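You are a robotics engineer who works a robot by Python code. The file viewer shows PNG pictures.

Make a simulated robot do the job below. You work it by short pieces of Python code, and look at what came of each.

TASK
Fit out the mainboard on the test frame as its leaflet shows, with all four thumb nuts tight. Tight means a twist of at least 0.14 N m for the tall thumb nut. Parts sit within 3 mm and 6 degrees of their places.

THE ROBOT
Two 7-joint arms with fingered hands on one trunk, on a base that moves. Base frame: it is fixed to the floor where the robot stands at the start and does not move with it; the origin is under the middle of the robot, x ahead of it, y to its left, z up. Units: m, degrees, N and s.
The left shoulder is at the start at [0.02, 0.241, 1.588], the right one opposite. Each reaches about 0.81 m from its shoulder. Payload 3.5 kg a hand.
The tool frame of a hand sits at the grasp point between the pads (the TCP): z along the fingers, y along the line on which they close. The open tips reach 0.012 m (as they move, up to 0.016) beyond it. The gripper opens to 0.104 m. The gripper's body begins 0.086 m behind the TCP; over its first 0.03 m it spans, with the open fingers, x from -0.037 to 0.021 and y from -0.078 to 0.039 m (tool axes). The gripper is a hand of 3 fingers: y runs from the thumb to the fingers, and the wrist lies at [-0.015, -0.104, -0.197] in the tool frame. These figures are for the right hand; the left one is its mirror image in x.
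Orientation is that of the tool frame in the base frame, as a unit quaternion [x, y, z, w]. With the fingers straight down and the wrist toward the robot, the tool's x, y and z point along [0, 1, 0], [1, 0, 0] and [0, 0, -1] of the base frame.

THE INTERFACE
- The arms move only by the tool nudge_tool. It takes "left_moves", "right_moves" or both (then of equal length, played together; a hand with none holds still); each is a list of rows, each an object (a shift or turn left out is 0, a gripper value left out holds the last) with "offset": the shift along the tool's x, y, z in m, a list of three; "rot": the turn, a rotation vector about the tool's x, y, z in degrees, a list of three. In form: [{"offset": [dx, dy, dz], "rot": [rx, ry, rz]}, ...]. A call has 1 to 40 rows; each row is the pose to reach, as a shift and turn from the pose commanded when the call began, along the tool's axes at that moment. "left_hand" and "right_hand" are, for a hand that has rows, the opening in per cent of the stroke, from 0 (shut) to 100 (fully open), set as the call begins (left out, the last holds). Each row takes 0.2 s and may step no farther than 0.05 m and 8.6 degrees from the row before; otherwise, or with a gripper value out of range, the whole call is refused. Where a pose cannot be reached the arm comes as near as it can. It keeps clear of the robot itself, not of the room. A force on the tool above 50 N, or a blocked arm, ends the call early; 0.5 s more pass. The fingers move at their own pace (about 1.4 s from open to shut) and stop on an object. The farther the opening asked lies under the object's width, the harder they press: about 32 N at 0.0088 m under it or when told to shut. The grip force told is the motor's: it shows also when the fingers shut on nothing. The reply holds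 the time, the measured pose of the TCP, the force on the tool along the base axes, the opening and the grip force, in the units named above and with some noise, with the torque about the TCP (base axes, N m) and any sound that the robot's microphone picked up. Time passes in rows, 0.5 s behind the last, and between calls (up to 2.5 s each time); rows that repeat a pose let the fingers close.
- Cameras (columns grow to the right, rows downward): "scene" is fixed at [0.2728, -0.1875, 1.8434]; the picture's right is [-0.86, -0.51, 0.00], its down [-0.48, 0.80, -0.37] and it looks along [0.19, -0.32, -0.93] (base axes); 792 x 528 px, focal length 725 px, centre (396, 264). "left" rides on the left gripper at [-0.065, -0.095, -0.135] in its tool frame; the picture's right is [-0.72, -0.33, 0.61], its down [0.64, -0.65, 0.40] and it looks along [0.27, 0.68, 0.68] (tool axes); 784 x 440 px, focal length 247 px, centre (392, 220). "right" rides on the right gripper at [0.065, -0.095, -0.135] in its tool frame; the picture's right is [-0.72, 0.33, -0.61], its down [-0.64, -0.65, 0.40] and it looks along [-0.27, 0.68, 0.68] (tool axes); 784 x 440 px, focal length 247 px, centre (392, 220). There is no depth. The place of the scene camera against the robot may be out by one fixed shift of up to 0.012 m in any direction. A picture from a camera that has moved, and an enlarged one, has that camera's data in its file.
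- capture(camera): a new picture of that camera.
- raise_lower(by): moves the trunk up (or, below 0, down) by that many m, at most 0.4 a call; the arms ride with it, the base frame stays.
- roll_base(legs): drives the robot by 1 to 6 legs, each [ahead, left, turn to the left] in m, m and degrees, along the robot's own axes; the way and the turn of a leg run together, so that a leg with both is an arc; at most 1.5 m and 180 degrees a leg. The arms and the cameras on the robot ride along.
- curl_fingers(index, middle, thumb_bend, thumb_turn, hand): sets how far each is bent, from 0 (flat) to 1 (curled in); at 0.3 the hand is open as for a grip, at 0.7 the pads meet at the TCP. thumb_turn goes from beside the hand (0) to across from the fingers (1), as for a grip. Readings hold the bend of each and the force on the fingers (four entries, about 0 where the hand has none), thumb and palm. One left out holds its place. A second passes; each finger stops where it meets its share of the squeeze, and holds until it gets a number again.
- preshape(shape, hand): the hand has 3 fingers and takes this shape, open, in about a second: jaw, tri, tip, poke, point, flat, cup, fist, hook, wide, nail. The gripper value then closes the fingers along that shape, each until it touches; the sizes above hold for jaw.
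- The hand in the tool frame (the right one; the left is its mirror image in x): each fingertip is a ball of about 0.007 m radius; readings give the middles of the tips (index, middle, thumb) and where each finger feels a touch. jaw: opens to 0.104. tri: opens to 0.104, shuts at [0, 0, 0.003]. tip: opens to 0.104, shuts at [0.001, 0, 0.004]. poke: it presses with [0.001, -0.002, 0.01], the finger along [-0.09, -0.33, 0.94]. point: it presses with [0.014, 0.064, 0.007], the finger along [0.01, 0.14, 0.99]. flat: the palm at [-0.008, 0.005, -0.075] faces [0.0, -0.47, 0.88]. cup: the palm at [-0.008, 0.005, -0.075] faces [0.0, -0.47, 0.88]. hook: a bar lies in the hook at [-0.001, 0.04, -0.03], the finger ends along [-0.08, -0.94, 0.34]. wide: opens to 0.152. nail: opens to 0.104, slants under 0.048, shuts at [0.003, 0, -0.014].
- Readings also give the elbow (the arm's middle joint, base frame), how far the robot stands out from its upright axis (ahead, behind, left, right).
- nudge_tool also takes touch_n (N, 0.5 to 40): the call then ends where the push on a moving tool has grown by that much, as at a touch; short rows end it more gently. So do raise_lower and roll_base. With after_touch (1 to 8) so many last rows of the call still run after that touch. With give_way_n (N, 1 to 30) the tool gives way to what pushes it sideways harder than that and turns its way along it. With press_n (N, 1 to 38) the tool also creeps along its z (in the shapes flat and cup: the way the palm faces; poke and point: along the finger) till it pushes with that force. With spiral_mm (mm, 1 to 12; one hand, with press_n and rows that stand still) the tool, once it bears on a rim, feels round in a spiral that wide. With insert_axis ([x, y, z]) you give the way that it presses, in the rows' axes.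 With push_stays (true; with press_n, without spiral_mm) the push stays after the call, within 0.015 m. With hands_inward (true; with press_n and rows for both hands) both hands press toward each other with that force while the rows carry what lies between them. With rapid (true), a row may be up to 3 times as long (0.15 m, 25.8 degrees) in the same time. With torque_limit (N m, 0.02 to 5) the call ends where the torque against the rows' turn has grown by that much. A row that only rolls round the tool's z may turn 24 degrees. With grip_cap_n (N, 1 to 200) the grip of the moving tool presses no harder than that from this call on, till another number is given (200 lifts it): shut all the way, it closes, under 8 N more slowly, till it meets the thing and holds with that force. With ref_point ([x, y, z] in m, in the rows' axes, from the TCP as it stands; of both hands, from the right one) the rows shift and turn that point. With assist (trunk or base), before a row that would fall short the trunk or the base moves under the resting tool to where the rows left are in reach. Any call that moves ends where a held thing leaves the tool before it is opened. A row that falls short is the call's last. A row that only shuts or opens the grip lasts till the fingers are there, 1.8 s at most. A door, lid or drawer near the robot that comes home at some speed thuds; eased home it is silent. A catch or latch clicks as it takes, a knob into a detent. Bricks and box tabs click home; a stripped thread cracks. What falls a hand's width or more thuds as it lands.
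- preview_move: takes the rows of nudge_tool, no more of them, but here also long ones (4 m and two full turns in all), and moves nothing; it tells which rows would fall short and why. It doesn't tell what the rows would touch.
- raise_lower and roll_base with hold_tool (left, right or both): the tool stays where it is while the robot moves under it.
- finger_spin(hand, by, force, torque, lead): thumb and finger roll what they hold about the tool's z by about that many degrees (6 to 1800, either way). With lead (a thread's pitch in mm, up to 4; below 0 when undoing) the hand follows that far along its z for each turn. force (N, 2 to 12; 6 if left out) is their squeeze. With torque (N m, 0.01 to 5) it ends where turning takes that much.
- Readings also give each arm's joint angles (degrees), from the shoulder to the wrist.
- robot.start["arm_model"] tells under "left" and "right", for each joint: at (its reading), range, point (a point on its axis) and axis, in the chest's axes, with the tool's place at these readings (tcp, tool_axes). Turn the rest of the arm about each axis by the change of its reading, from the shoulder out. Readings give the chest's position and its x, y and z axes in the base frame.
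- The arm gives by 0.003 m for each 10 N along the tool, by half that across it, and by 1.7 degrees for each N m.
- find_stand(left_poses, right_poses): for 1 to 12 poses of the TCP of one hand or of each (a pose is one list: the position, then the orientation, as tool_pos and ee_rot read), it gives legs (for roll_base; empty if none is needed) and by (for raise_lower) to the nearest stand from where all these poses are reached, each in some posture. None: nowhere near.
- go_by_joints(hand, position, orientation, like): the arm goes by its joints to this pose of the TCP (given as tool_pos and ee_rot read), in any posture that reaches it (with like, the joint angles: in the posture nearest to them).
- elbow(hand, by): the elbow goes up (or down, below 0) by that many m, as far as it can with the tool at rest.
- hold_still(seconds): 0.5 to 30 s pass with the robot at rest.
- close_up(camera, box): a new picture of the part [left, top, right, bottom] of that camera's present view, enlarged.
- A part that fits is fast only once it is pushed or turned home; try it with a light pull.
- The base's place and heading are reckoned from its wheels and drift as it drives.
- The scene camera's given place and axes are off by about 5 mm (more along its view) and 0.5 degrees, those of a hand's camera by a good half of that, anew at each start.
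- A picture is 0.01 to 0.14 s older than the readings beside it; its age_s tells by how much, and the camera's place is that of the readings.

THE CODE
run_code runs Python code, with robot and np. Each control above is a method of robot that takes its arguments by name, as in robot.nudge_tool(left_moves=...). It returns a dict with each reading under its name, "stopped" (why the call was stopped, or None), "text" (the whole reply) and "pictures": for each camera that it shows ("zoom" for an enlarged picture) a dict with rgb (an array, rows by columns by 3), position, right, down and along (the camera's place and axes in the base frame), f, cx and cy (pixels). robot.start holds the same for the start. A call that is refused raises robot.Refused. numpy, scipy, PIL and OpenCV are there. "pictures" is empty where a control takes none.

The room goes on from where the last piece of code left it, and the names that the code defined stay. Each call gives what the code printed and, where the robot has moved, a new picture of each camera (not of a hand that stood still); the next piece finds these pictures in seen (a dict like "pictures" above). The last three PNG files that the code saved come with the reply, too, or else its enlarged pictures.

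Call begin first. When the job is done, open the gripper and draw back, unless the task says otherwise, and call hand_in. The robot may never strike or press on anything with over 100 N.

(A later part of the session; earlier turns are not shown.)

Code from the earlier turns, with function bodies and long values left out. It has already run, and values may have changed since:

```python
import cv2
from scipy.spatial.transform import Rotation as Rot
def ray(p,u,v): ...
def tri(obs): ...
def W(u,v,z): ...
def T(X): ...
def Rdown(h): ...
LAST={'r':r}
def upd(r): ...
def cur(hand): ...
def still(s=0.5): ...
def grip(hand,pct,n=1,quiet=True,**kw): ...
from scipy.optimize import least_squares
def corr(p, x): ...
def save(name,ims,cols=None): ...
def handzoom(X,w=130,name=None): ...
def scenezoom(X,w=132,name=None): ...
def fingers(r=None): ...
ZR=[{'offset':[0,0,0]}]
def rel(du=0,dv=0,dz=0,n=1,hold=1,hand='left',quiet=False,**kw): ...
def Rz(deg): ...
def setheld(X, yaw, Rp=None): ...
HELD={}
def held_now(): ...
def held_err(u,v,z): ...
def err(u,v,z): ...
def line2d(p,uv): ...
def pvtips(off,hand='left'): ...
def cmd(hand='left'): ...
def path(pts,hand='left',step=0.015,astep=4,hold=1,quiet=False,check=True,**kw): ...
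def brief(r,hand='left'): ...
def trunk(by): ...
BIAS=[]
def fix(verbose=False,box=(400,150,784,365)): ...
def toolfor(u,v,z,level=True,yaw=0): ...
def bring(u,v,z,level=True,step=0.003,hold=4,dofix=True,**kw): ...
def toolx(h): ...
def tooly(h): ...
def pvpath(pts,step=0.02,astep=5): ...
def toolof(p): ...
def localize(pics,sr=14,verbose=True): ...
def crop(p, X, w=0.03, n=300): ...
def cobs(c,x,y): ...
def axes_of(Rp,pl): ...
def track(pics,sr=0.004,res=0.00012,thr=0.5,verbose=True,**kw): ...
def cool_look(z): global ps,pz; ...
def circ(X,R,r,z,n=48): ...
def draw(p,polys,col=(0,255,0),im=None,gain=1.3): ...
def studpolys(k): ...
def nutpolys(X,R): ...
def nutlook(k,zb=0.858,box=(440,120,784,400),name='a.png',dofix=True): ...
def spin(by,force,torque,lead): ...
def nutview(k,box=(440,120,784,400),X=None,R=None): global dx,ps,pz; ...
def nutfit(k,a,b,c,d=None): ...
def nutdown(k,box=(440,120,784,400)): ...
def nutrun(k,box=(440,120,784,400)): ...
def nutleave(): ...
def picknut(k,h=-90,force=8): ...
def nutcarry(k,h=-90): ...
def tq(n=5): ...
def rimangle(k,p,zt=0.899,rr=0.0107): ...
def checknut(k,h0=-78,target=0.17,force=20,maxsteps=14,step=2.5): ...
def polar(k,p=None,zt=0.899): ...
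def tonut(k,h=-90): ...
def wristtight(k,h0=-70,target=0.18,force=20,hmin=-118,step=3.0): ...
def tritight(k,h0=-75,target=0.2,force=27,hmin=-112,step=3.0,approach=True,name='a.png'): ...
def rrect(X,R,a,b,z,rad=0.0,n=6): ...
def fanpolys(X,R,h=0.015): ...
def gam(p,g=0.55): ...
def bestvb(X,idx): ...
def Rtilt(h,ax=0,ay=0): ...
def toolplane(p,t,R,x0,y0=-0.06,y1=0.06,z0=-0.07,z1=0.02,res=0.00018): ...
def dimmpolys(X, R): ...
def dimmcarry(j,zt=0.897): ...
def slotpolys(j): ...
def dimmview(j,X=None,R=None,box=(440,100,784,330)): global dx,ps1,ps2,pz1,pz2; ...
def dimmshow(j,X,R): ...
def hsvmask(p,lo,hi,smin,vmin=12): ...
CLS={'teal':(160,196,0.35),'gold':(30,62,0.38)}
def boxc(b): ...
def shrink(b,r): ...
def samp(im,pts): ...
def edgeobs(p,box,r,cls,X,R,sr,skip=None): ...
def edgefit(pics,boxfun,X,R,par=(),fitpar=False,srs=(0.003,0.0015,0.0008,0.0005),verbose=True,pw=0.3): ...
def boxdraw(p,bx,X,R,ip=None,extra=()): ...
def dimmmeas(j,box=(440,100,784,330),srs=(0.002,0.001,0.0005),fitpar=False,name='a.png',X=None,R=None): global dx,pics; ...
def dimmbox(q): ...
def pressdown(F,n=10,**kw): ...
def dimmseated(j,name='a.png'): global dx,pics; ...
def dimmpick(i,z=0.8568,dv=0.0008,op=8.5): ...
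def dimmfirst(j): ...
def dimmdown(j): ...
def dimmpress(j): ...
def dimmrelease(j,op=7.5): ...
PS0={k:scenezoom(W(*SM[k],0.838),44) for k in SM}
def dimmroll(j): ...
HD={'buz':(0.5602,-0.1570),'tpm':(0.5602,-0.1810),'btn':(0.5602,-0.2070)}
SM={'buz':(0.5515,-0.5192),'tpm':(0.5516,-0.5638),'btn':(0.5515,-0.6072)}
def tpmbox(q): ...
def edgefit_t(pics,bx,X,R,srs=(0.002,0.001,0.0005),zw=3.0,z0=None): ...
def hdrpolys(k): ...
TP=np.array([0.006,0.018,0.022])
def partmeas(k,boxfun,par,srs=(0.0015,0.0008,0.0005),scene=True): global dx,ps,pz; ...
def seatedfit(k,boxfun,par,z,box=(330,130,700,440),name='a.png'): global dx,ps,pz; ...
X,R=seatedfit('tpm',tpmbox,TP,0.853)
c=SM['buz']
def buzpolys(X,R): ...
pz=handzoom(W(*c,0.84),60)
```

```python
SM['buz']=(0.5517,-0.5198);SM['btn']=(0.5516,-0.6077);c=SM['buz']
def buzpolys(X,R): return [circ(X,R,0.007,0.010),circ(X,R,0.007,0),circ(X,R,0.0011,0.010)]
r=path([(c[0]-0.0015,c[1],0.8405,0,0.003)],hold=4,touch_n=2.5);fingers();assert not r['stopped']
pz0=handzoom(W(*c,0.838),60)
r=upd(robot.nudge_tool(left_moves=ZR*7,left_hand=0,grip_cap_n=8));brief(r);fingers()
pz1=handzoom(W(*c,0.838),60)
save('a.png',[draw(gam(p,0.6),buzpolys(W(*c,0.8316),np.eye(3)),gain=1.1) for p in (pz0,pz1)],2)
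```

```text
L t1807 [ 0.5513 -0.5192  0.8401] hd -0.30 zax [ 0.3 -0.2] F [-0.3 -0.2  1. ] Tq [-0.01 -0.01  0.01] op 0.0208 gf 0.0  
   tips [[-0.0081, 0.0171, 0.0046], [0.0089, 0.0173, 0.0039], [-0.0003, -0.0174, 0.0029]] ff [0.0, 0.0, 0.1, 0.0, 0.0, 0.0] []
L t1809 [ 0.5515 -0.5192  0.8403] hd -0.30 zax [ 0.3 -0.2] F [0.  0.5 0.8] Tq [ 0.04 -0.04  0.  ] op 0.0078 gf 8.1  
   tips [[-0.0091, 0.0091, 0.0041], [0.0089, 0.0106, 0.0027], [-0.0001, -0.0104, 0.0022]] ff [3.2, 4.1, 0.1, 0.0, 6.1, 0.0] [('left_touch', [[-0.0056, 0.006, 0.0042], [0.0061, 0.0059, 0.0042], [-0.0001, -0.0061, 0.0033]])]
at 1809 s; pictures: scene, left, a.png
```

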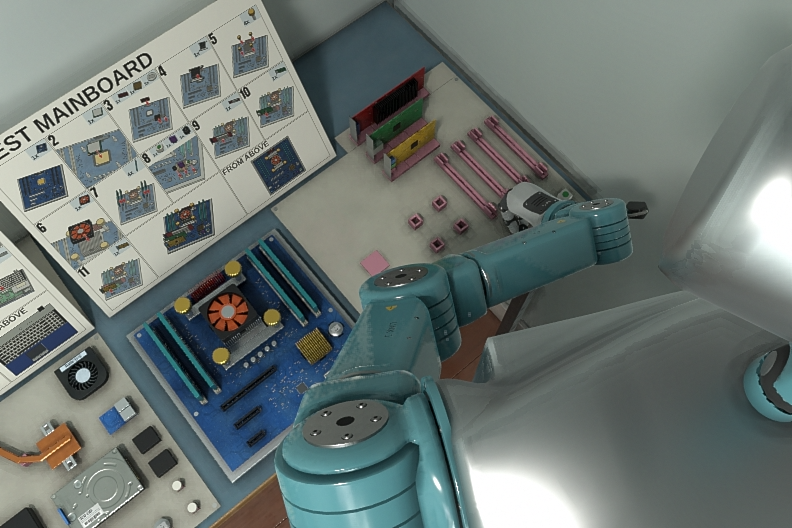

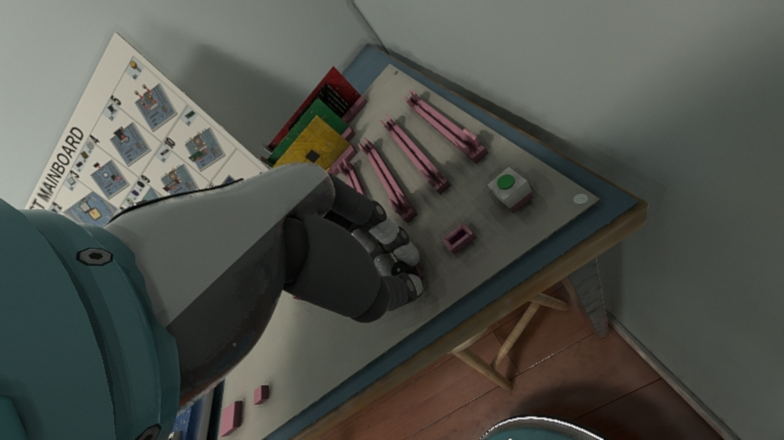

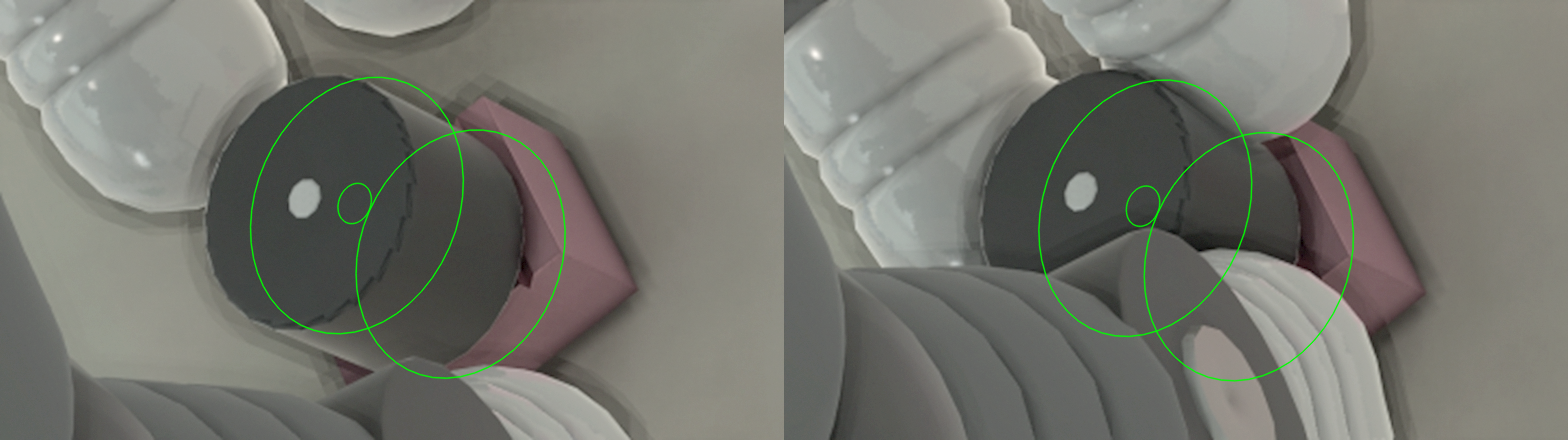

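```python
r=rel(dz=0.005,n=4,hold=1,touch_n=5);fingers()
r=rel(dz=0.018,n=6,hold=2,touch_n=5);fingers()
t,_=cur('left');pz=handzoom(t-[0,0,0.005],60);save('a.png',gam(pz,0.6)['rgb'])
```

```text
L t1810 [ 0.5502 -0.5193  0.8436] hd -0.30 zax [ 0.3 -0.2] F [0.1 0.  0.2] Tq [ 0.02 -0.02  0.  ] op 0.0077 gf 8.2  
   tips [[-0.0091, 0.0091, 0.0041], [0.0089, 0.0106, 0.0027], [-0.0001, -0.0104, 0.0022]] ff [2.8, 3.8, 0.1, 0.0, 6.2, 0.0] [('left_touch', [[-0.0044, 0.006, 0.0038], [0.0061, 0.006, 0.0033], [0.0003, -0.006, 0.0027]])]
L t1812 [ 0.5518 -0.52    0.8636] hd -0.30 zax [ 0.3 -0.2] F [ 0.1 -0.7  0.2] Tq [-0.05 -0.02 -0.03] op 0.0078 gf 7.8  
   tips [[-0.0091, 0.0091, 0.0041], [0.0089, 0.0106, 0.0027], [-0.0001, -0.0104, 0.0022]] ff [2.8, 4.0, 0.1, 0.0, 6.3, 0.0] [('left_touch', [[-0.005, 0.006, 0.0045], [0.0056, 0.0058, 0.0028], [-0.0001, -0.0051, 0.0032]])]
at 1812 s; pictures: scene, left, a.png
```

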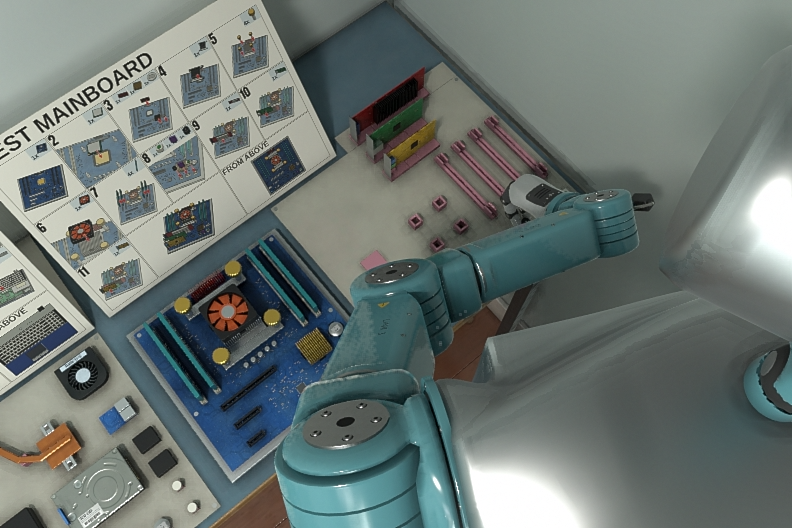

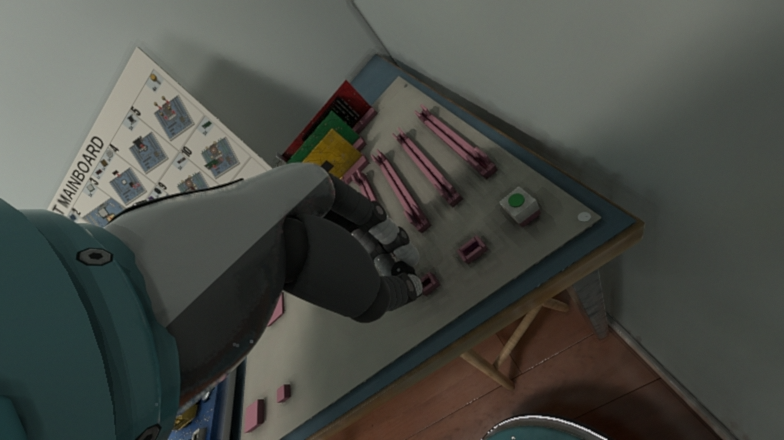

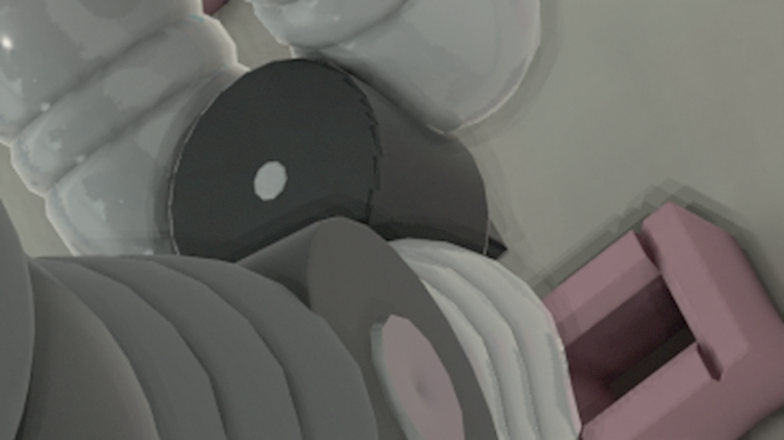

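```python
TT=[]
for i in range(8): TT.append(still(0.5)['left_touch'])
TT=np.mean(TT,0);print(np.round(TT*1000,2))
A=np.c_[2*TT[:,:2],np.ones(3)];b=(TT[:,:2]**2).sum(1);s=np.linalg.solve(A,b);cc=s[:2];print('centre',cc*1000,'r',np.sqrt(s[2]+cc@cc)*1000)
t,Rt=toolof(pz)
def rayT(p,x,y):
    t,Rt=toolof(p);o,d=ray(p,x,y);return Rt.T@(o-t),Rt.T@d
o,d=rayT(pz,270,180);s_=((cc-o[:2])@d[:2])/(d[:2]@d[:2]);P=o+s_*d;print('dot in tool',P*1000)
o,d=rayT(pz,506,248)
for z in (0.011,0.012,0.013,0.014,0.015): print(z,(o+d*(z-o[2])/d[2])*1000)
Xb=t+Rt@np.array([P[0],P[1],P[2]+0.0104]);save('a.png',draw(gam(pz,0.6),[circ(Xb,np.eye(3),0.007,0.0102),circ(Xb,np.eye(3),0.007,0),rrect(Xb,np.eye(3),0.004,0.008,-0.006)],gain=1.1))
```

```text
[[-4.95  4.86  3.82]
 [ 5.22  5.9   3.35]
 [ 0.12 -6.06  2.54]]
centre [0.6045 0.8015] r 6.880706424584967
dot in tool [-0.2282  1.3706 -5.2715]
0.011 [-4.0541 -0.685  11.    ]
0.012 [-3.6514 -0.0717 12.    ]
0.013 [-3.2486  0.5416 13.    ]
0.014 [-2.8458  1.1549 14.    ]
0.015 [-2.4431  1.7682 15.    ]
at 1816 s; pictures: scene, a.png
```

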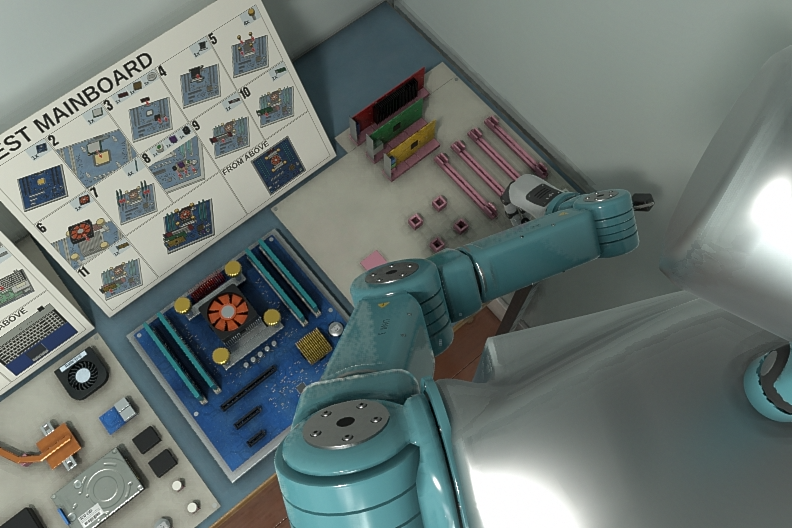

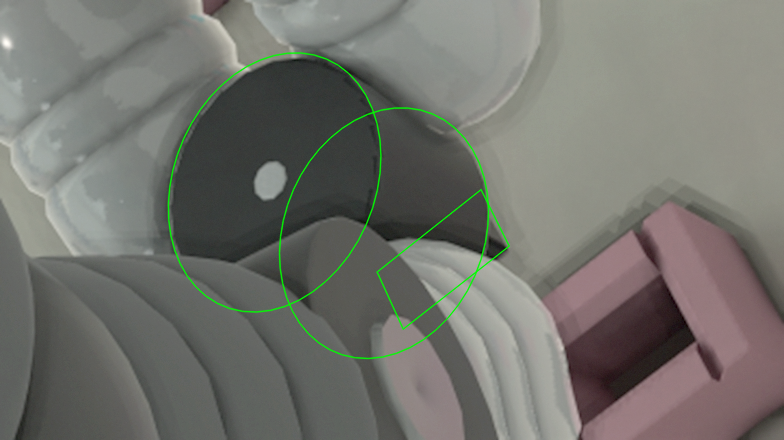

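```python
r=path([(0.555,-0.51,0.91,0,0.01),(0.60,-0.36,0.925,-45,0.015),(0.615,-0.13,0.925,-90,0.015)],hold=4,astep=4);fingers()
BIAS.clear();dx=fix(True,(330,130,700,440));t,Rt=LAST['true']
pz=corr(handzoom(t-[0,0,0.005],60),dx);ps=scenezoom(t,44)
Xb=t+Rt@np.array([P[0],P[1],P[2]+0.0104])
def buzpolys(X,R): return [circ(X,R,0.0069,0.0102),circ(X,R,0.0069,0),rrect(X,R,0.004,0.008,-0.006),circ(X,R,0.0011,0.0104)]
save('a.png',[draw(gam(p,0.6),buzpolys(Xb,Rz(-90)),gain=1.1) for p in (pz,ps)],2)
```

```text
L t1824 [ 0.6155 -0.13    0.9257] hd -89.76 zax [-0.1  0.1] F [ 0.  -0.7  0.6] Tq [-0.    0.01  0.  ] op 0.0084 gf 8.2  
   tips [[-0.0094, 0.0084, 0.0031], [0.0099, 0.0102, 0.0035], [-0.0003, -0.011, 0.002]] ff [3.4, 4.6, 0.0, 0.0, 6.1, 0.0] [('left_touch', [[-0.0049, 0.005, 0.0038], [0.0058, 0.006, 0.0029], [0.0001, -0.0072, 0.0021]])]
localize n 204 res 0.028 mm true-read TCP mm [-0.1   1.19 -0.52] rot [-0.01  0.01  0.03]
at 1824 s; pictures: scene, left, a.png
```

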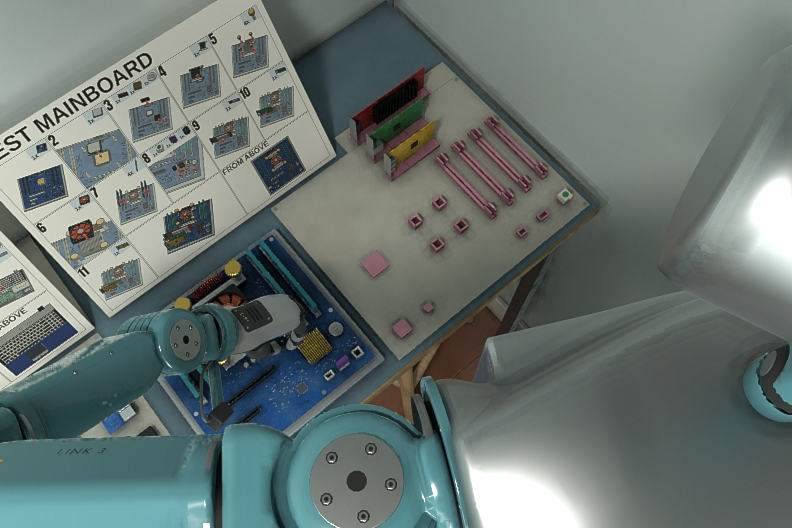

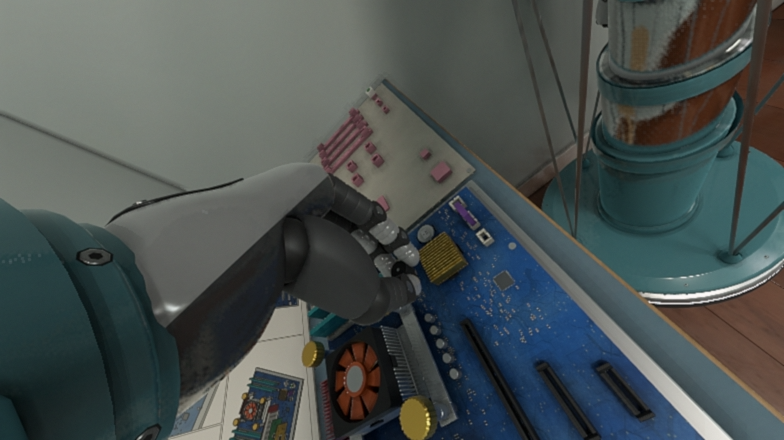

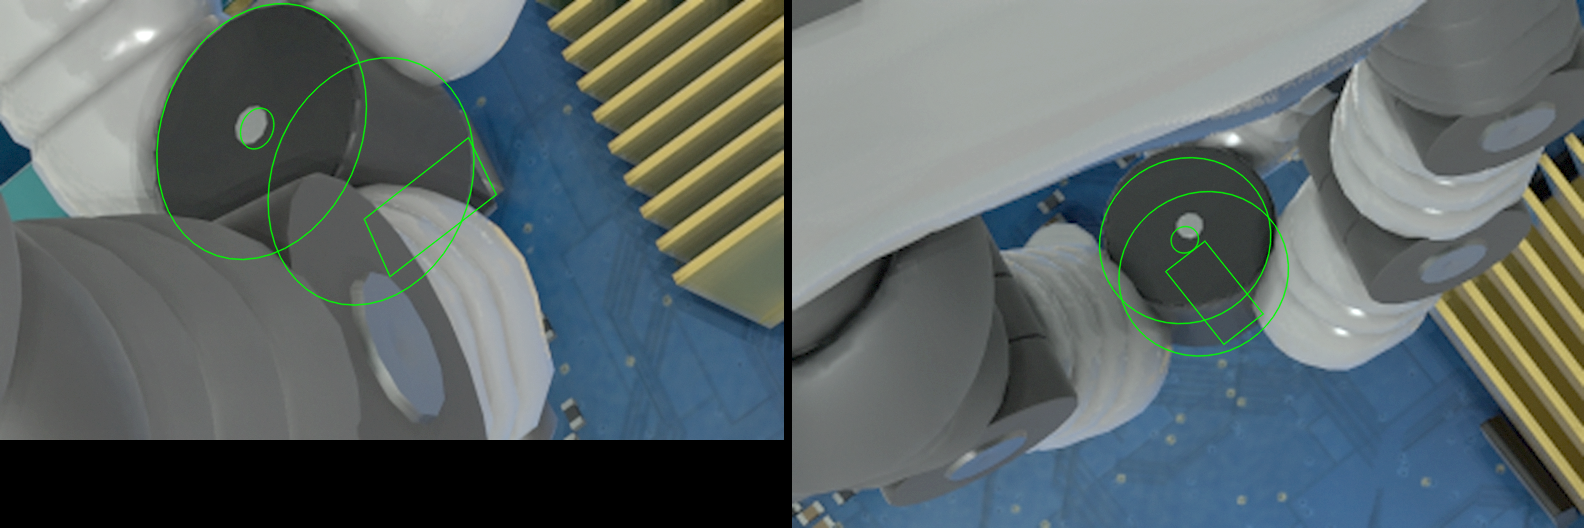

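```python
import inspect
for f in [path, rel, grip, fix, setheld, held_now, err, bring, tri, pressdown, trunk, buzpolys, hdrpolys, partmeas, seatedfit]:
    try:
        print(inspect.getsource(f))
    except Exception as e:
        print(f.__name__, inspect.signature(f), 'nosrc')
X=tri([(pz,251,125),(ps,397,226)])
print(X)
print(cur() if callable(cur) else cur)
print(HD, SM, BIAS)
```

```text
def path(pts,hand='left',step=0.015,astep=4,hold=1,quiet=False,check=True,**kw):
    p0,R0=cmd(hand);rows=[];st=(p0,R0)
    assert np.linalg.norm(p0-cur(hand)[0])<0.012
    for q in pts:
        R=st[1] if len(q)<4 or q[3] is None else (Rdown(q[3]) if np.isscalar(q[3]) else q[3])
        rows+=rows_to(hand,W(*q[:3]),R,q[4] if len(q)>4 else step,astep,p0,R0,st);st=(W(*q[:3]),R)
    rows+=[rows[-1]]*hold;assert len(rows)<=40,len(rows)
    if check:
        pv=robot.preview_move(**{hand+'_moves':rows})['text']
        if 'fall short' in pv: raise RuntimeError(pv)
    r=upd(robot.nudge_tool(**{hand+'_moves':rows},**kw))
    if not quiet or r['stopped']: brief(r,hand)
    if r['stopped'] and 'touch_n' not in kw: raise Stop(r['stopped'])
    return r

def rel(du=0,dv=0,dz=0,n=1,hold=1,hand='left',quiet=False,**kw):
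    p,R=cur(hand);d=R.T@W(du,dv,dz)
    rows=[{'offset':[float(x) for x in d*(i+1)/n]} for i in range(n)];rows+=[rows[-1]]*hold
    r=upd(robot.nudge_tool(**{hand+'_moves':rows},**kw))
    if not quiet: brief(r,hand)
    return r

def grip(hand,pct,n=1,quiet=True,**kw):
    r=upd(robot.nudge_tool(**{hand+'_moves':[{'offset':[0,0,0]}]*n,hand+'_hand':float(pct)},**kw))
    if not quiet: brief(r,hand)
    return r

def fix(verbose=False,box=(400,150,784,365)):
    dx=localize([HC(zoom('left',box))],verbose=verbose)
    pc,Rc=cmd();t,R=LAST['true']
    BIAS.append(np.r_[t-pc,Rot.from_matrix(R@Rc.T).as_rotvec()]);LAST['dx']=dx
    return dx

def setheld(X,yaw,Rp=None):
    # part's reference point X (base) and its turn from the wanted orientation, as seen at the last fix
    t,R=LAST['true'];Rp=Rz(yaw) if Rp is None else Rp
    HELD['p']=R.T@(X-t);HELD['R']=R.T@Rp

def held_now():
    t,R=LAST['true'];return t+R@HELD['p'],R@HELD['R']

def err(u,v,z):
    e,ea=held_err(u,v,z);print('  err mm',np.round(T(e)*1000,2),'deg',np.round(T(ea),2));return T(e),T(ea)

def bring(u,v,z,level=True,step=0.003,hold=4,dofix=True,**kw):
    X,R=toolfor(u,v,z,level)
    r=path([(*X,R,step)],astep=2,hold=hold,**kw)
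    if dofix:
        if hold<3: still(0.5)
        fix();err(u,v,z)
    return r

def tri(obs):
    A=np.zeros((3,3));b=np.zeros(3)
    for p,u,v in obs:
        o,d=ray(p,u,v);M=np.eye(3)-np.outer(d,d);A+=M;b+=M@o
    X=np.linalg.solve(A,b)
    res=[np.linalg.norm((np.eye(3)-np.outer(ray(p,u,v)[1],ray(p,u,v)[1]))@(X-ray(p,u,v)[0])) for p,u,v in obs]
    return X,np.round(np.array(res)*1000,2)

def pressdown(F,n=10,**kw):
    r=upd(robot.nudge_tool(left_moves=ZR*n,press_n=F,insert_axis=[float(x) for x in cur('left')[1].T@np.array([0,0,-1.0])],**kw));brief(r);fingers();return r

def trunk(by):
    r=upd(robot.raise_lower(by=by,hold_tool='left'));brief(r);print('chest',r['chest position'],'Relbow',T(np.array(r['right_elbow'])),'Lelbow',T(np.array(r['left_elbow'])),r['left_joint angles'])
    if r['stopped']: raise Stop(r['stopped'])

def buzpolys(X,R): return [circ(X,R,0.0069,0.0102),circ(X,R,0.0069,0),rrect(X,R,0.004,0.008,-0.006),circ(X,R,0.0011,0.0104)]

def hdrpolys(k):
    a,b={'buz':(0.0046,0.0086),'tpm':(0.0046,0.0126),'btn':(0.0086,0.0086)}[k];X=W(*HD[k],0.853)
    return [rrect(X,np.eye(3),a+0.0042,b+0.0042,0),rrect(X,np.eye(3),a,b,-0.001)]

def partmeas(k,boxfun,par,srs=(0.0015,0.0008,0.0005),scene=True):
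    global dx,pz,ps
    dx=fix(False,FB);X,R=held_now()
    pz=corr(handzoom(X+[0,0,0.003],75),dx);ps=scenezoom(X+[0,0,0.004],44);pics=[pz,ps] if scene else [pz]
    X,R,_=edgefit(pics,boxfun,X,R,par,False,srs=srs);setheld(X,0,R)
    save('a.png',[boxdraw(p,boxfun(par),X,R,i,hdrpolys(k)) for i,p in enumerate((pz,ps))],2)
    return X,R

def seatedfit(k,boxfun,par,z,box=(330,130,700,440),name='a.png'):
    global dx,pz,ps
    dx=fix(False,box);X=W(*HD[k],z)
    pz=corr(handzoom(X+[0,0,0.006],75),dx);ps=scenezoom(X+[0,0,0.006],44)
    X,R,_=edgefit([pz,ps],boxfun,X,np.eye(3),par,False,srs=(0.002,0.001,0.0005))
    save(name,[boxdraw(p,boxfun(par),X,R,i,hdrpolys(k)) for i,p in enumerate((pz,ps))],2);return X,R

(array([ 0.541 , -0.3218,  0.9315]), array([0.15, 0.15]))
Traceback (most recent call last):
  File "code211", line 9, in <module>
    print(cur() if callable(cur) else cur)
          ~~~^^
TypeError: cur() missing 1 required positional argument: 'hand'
at 1824 s; pictures: none, as the robot has not moved
```

```python
print(T(X), toolof(X) if False else '')
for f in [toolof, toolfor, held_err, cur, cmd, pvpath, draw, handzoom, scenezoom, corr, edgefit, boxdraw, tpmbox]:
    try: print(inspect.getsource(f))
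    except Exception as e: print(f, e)
print(HD, SM, BIAS, TP, CLS)
t,R=LAST['true'];print('dot in tool',R.T@(X-t)*1000)
Xb=X-np.array([0,0,0.0104])
save('a.png',[draw(p,buzpolys(Xb,Rz(-90))) for p in (pz,ps)],2)
```

```text
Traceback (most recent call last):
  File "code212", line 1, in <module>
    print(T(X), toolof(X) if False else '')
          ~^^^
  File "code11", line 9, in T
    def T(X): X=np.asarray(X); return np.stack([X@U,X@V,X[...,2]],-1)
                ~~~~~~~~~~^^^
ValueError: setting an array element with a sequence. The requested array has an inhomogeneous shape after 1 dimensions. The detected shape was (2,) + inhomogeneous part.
at 1824 s; pictures: none, as the robot has not moved
```

```python
X=X[0]
print(T(X))
print(HD, SM, BIAS, TP, CLS)
t,R=LAST['true'];print('dot in tool',R.T@(X-t)*1000)
Xb=X-np.array([0,0,0.0104])
save('a.png',[draw(p,buzpolys(Xb,Rz(-90))) for p in (pz,ps)],2)
```

```text
[ 0.6156 -0.1318  0.9315]
{'buz': (0.5602, -0.157), 'tpm': (0.5602, -0.181), 'btn': (0.5602, -0.207)} {'buz': (0.5517, -0.5198), 'tpm': (0.5516, -0.5638), 'btn': (0.5516, -0.6077)} [array([ 0.0001,  0.0002,  0.0026,  0.0005, -0.0006,  0.0059])] [0.006 0.018 0.022] {'teal': (160, 196, 0.35), 'gold': (30, 62, 0.38), 'purple': (250, 305, 0.2)}
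dot in tool [ 0.5976  2.3865 -4.4069]
at 1824 s; pictures: a.png
```

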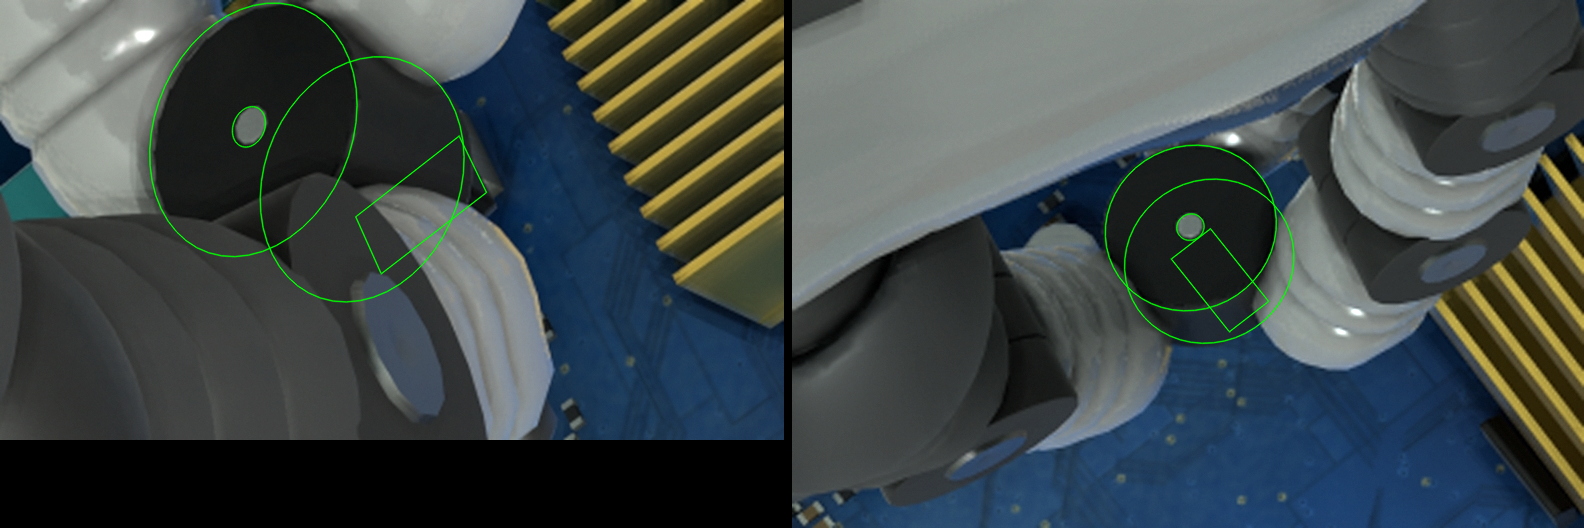

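```python
def crop(p,box,k,g=0.5):
    a=gam(p,g)['rgb'][box[1]:box[3],box[0]:box[2]]
    return cv2.resize(np.clip(a,0,255).astype(np.uint8),None,fx=k,fy=k,interpolation=cv2.INTER_CUBIC)
save('a.png',[crop(pz,(130,0,530,300),2,0.45),crop(ps,(280,120,520,380),2.3,0.45)],2)
```

```text
at 1824 s; pictures: a.png
```

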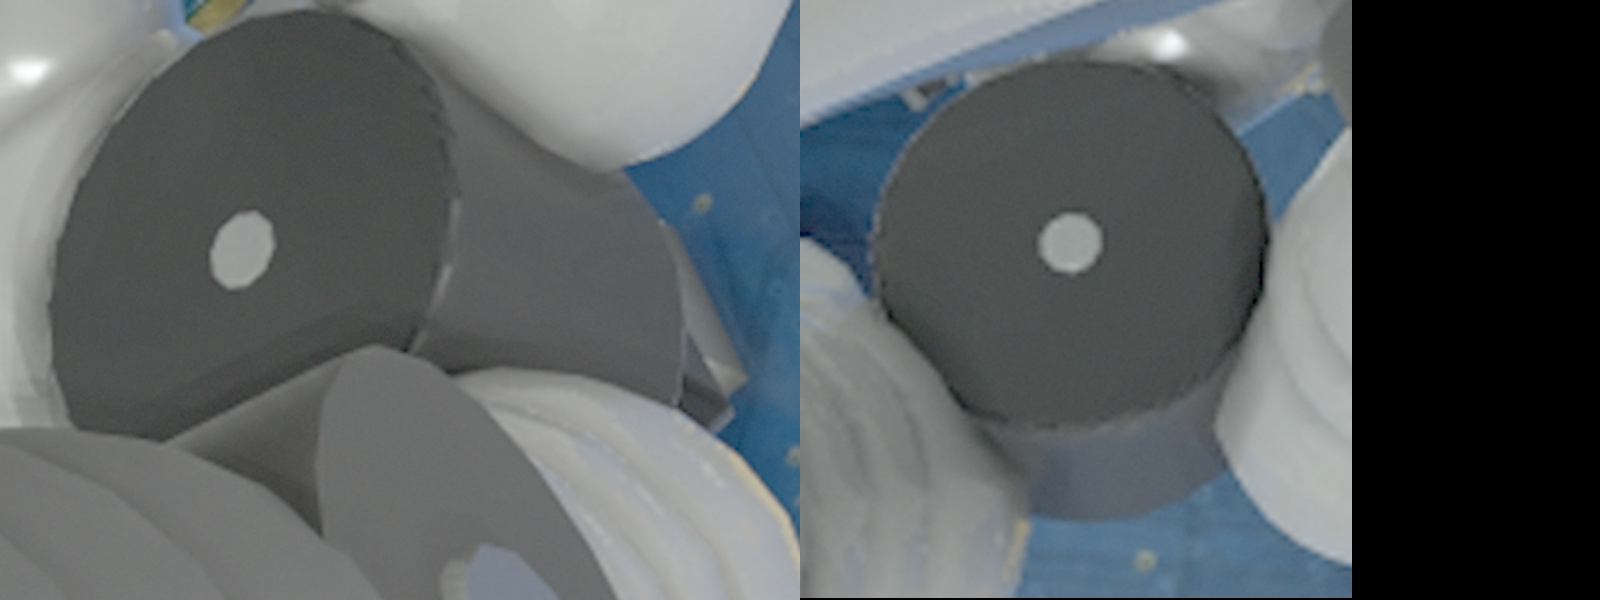

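```python
hc_=lambda L:[(130+x/2,y/2) for x,y in L]; sc_=lambda L:[(280+(x-800)/2.3,120+y/2.3) for x,y in L]
topH=hc_([(52,290),(70,200),(120,105),(200,40),(290,12),(380,28),(440,100),(458,200),(445,275),(415,345),(68,420)])
botH=hc_([(625,172),(662,225),(680,290),(683,345),(680,400)])
topS=sc_([(873,250),(900,160),(990,78),(1085,60),(1200,100),(1262,190),(1268,260),(1230,365),(1150,410),(1050,428),(965,405),(885,310)])
botS=sc_([(1030,512),(1085,520),(1160,505),(1225,470)])
def rimres(p,pts,X,R,r,h):
    out=[]
    n=R[:,2];c=X+n*h
    for u_,v_ in pts:
        o,d=ray(p,u_,v_);s=((c-o)@n)/(d@n);out.append((np.linalg.norm(o+s*d-c)-r)*1000)
    return out
def fb(x,fixh):
    Xn=Xb+x[:3]*0.001;Rn=Rot.from_rotvec(np.radians([x[3],x[4],0])).as_matrix();r=0.007+x[5]*0.001;h=0.010+x[6]*0.001
    o=rimres(pz,topH,Xn,Rn,r,h)+rimres(pz,botH,Xn,Rn,r,0)+rimres(ps,topS,Xn,Rn,r,h)+rimres(ps,botS,Xn,Rn,r,0)
    return np.r_[o,x[6]*fixh]
for fh in (0.01,3):
    s=least_squares(fb,np.zeros(7),args=(fh,));print(np.round(s.x,2),np.round(np.abs(s.fun).mean(),3),T(np.r_[s.x[3:5],0]))
Xn=Xb+s.x[:3]*0.001;Rn=Rot.from_rotvec(np.radians([s.x[3],s.x[4],0])).as_matrix()@Rz(-90)
def buzpolys(X,R): return [circ(X,R,0.007,0.010),circ(X,R,0.007,0),rrect(X,R,0.004,0.008,-0.006),circ(X,R,0.0011,0.0102)]
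save('a.png',[draw(gam(p,0.55),buzpolys(Xn,Rn),gain=1) for p in (pz,ps)],2)
```

```text
[ 0.33  0.36 -0.88  2.61 -1.52 -0.13  0.81] 0.121 [ 2.9603 -0.6097  0.    ]
[ 0.16  0.45 -0.28  3.49 -0.34 -0.04  0.06] 0.152 [3.4127 0.7978 0.    ]
at 1824 s; pictures: a.png
```

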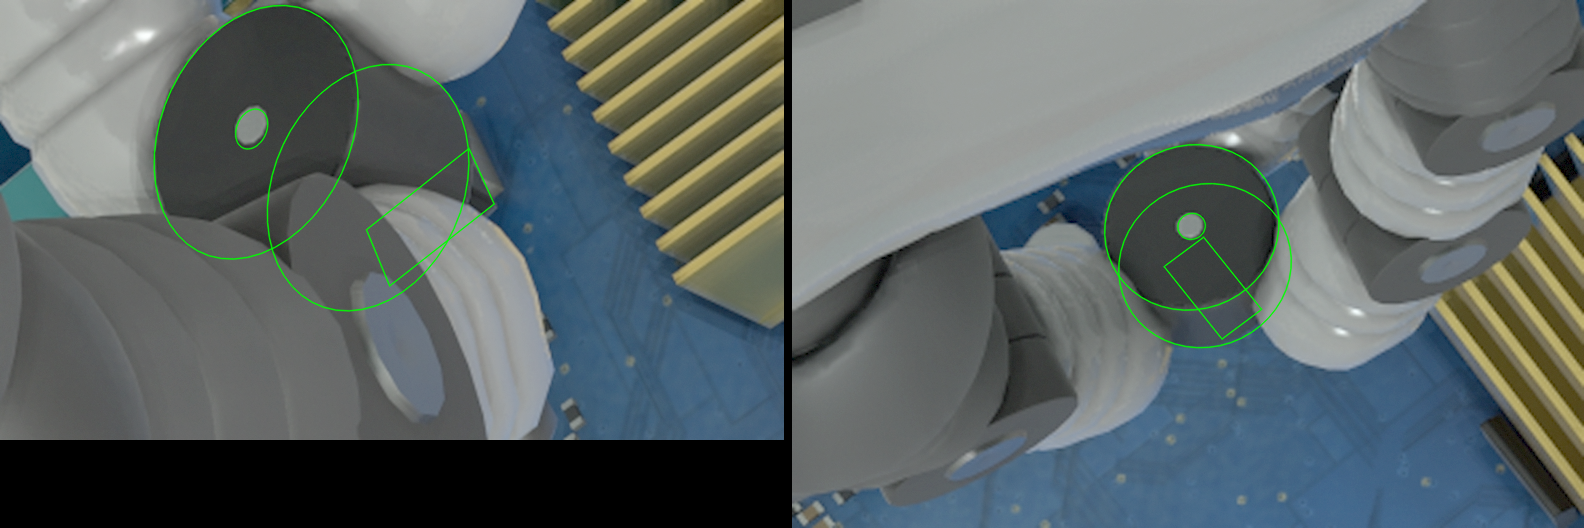

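```python
setheld(Xn,0,Rn);print(HELD['p']*1000)
BIAS.clear()
pvpath([(0.59,-0.2,0.92,-10),(0.5602,-0.157,0.90,0)])
r=path([(0.59,-0.2,0.92,-10,0.02),(0.5602,-0.157,0.90,0,0.012)],astep=5,hold=3)
print(r['left_joint angles'])
Xt,Rt=toolfor(*HD['buz'],0.872);print(Xt,np.round(T(Rot.from_matrix(Rt@Rdown(0).T).as_rotvec(degrees=True)),2))
pvpath([(*Xt,Rt)]);Xt,Rt=toolfor(*HD['buz'],0.851);pvpath([(*Xt,Rt)])
```

```text
[0.6038 1.9246 6.2768]
19 every row is in reach
L t1829 [ 0.5613 -0.1574  0.8999] hd -0.30 zax [0.2 0. ] F [-0.3  0.1 -1.1] Tq [-0.03  0.01  0.02] op 0.0087 gf 8.1  
[31.9, 61.3, -99.3, 135.3, -11.1, -90.3, 119.1]
[ 0.5579 -0.1577  0.8781] [ 0.81 -3.36  0.36]
2 every row is in reach
3 every row is in reach
at 1829 s; pictures: scene, left
```

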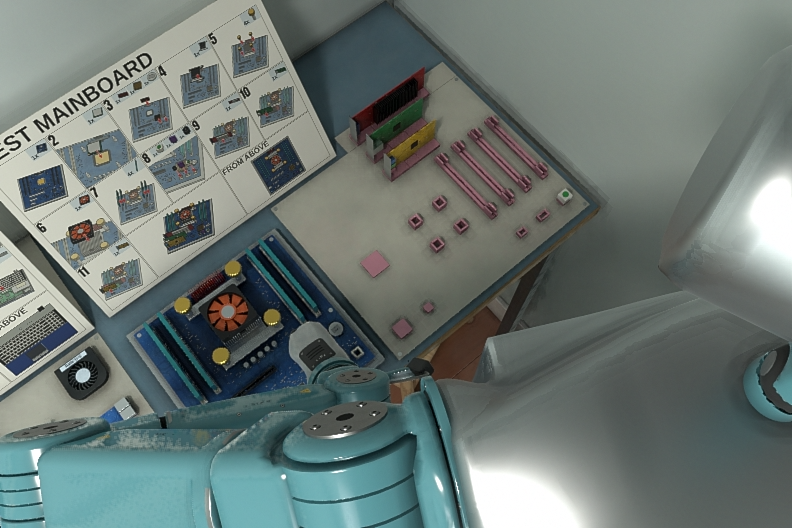

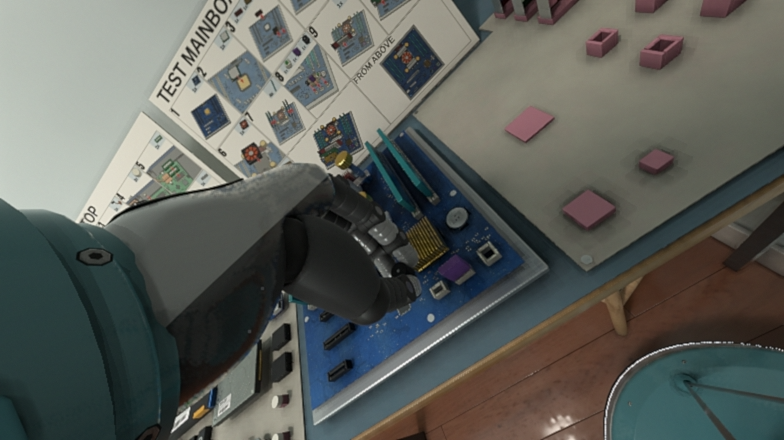

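```python
FB0=(330,130,640,400)
bring(*HD['buz'],0.873,dofix=False,touch_n=3)
dx=fix(True,FB0);err(*HD['buz'],0.873)
X,R=held_now()
pz=corr(handzoom(X+[0,0,-0.004],90),dx)
save('a.png',[draw(gam(pz,0.6),hdrpolys('buz'),(255,0,0),im=draw(gam(pz,0.6),buzpolys(X,R),gain=1))],1)
```

```text
L t1831 [ 0.5579 -0.1575  0.8777] hd 0.15 zax [3.  0.8] F [-0.7  1.5  0.3] Tq [-0.01 -0.    0.03] op 0.0084 gf 7.6  
localize n 31 res 0.029 mm true-read TCP mm [-0.24 -0.29  1.22] rot [-0.03 -0.12  0.01]
  err mm [ 0.55 -0.15  0.85] deg [-0.11 -0.22  0.16]
at 1831 s; pictures: scene, left, a.png
```

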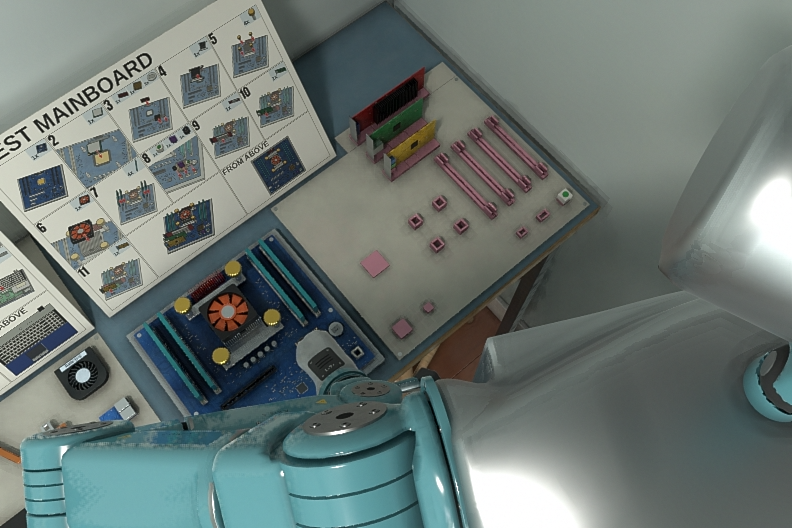

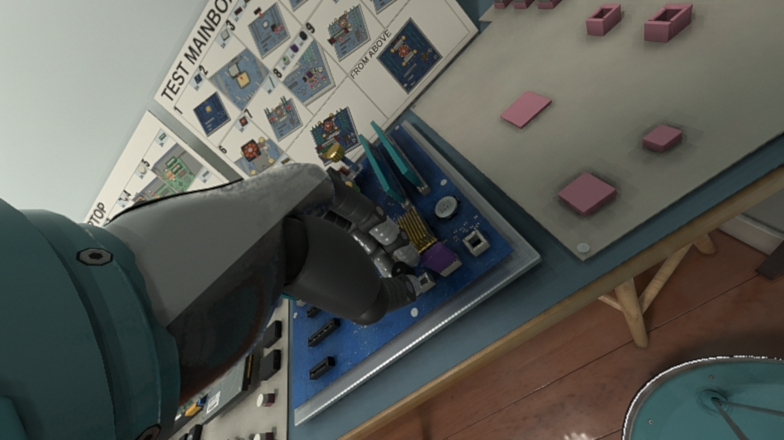

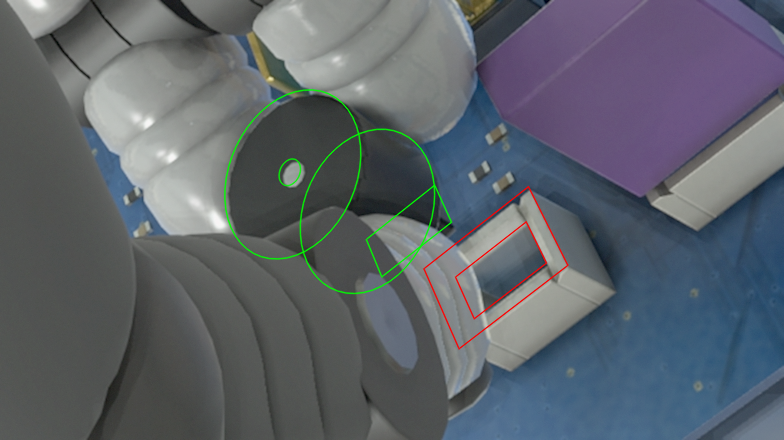

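```python
bring(*HD['buz'],0.8615,dofix=False,touch_n=2.5);fingers()
dx=fix(True,FB0);err(*HD['buz'],0.8615)
X,R=held_now()
pz=corr(handzoom(X+[0,0,-0.002],80),dx)
save('a.png',[draw(gam(pz,0.6),hdrpolys('buz'),(255,0,0),im=draw(gam(pz,0.6),buzpolys(X,R),gain=1)),np.clip(gam(pz,0.55)['rgb'],0,255).astype(np.uint8)],2)
```

```text
L t1833 [ 0.5587 -0.1591  0.8674] hd 0.73 zax [3.5 0.6] F [-0.8  0.4  0.1] Tq [ 0.05 -0.    0.01] op 0.0084 gf 8.1  
   tips [[-0.0091, 0.0078, 0.0037], [0.0095, 0.0094, 0.0044], [-0.0001, -0.0113, 0.0017]] ff [3.7, 4.5, 0.0, 0.0, 5.9, 0.1] [('left_touch', [[-0.0048, 0.005, 0.0047], [0.0063, 0.0061, 0.0031], [0.0, -0.0053, 0.0017]])]
localize n 30 res 0.029 mm true-read TCP mm [ 0.26 -1.07  0.06] rot [-0.09 -0.    0.11]
  err mm [ 0.16 -0.55 -1.13] deg [ 0.18  0.12 -0.37]
at 1833 s; pictures: scene, left, a.png
```

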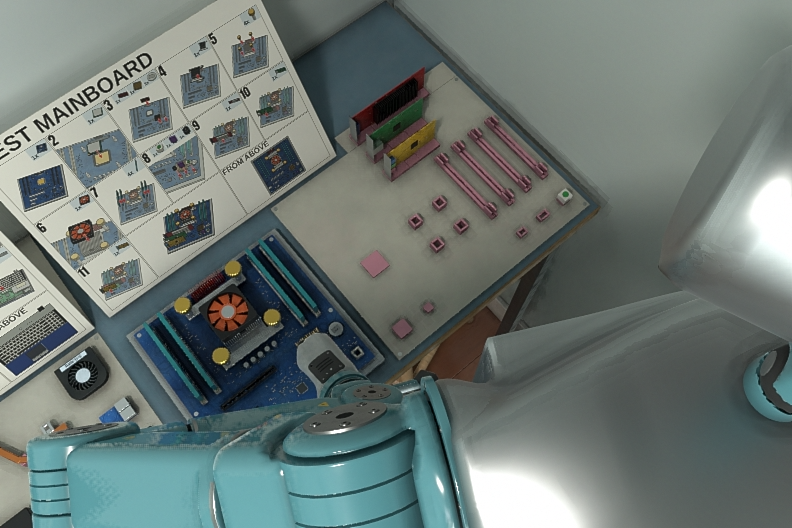

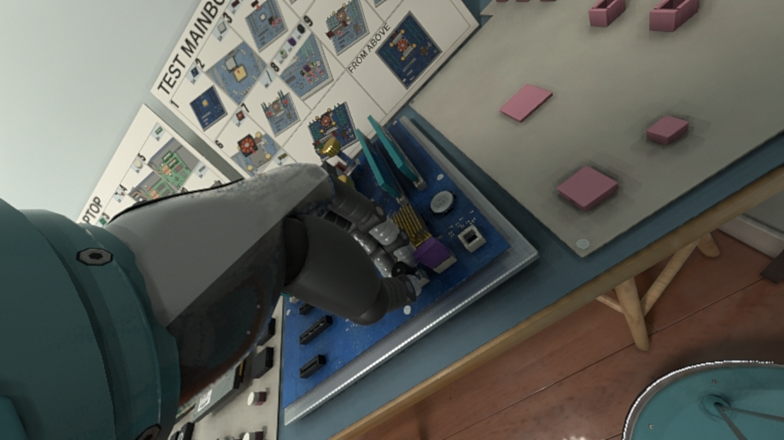

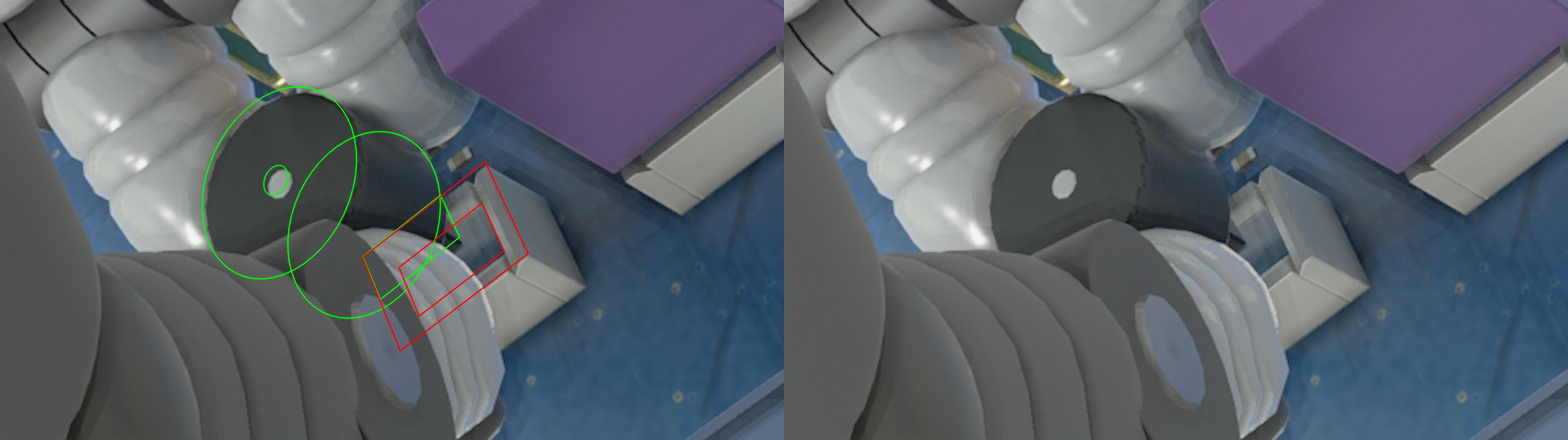

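```python
r=bring(HD['buz'][0]+0.0002,HD['buz'][1]-0.0001,0.8545,dofix=False,touch_n=2.5,step=0.001,hold=1);fingers()
r=still(0.5)
dx=fix(True,FB0);err(*HD['buz'],0.853)
X,R=held_now()
pz=corr(handzoom(X+[0,0,0.002],80),dx)
save('a.png',[draw(gam(pz,0.6),hdrpolys('buz'),(255,0,0),im=draw(gam(pz,0.6),buzpolys(X,R),gain=1)),np.clip(gam(pz,0.55)['rgb'],0,255).astype(np.uint8)],2)
```

```text
L t1835 [ 0.5591 -0.1579  0.8642] hd 0.73 zax [3.5 0.6] F [1.7 1.  0.2] Tq [ 0.03 -0.04  0.03] op 0.0077 gf 8.2 TOUCH stopped in row 7 ( 
   tips [[-0.0084, 0.0089, 0.0037], [0.0087, 0.0087, 0.0034], [0.0002, -0.0117, 0.002]] ff [4.9, 5.0, 0.0, 0.0, 6.2, 0.0] [('left_touch', [[-0.0047, 0.005, 0.0035], [0.0061, 0.0062, 0.0031], [-0.0003, -0.0067, 0.0021]])]
localize n 31 res 0.030 mm true-read TCP mm [0.64 0.57 0.71] rot [0.1  0.03 0.15]
  err mm [-0.68  0.58 -5.25] deg [ 0.11  0.14 -0.42]
at 1836 s; pictures: scene, left, a.png
```

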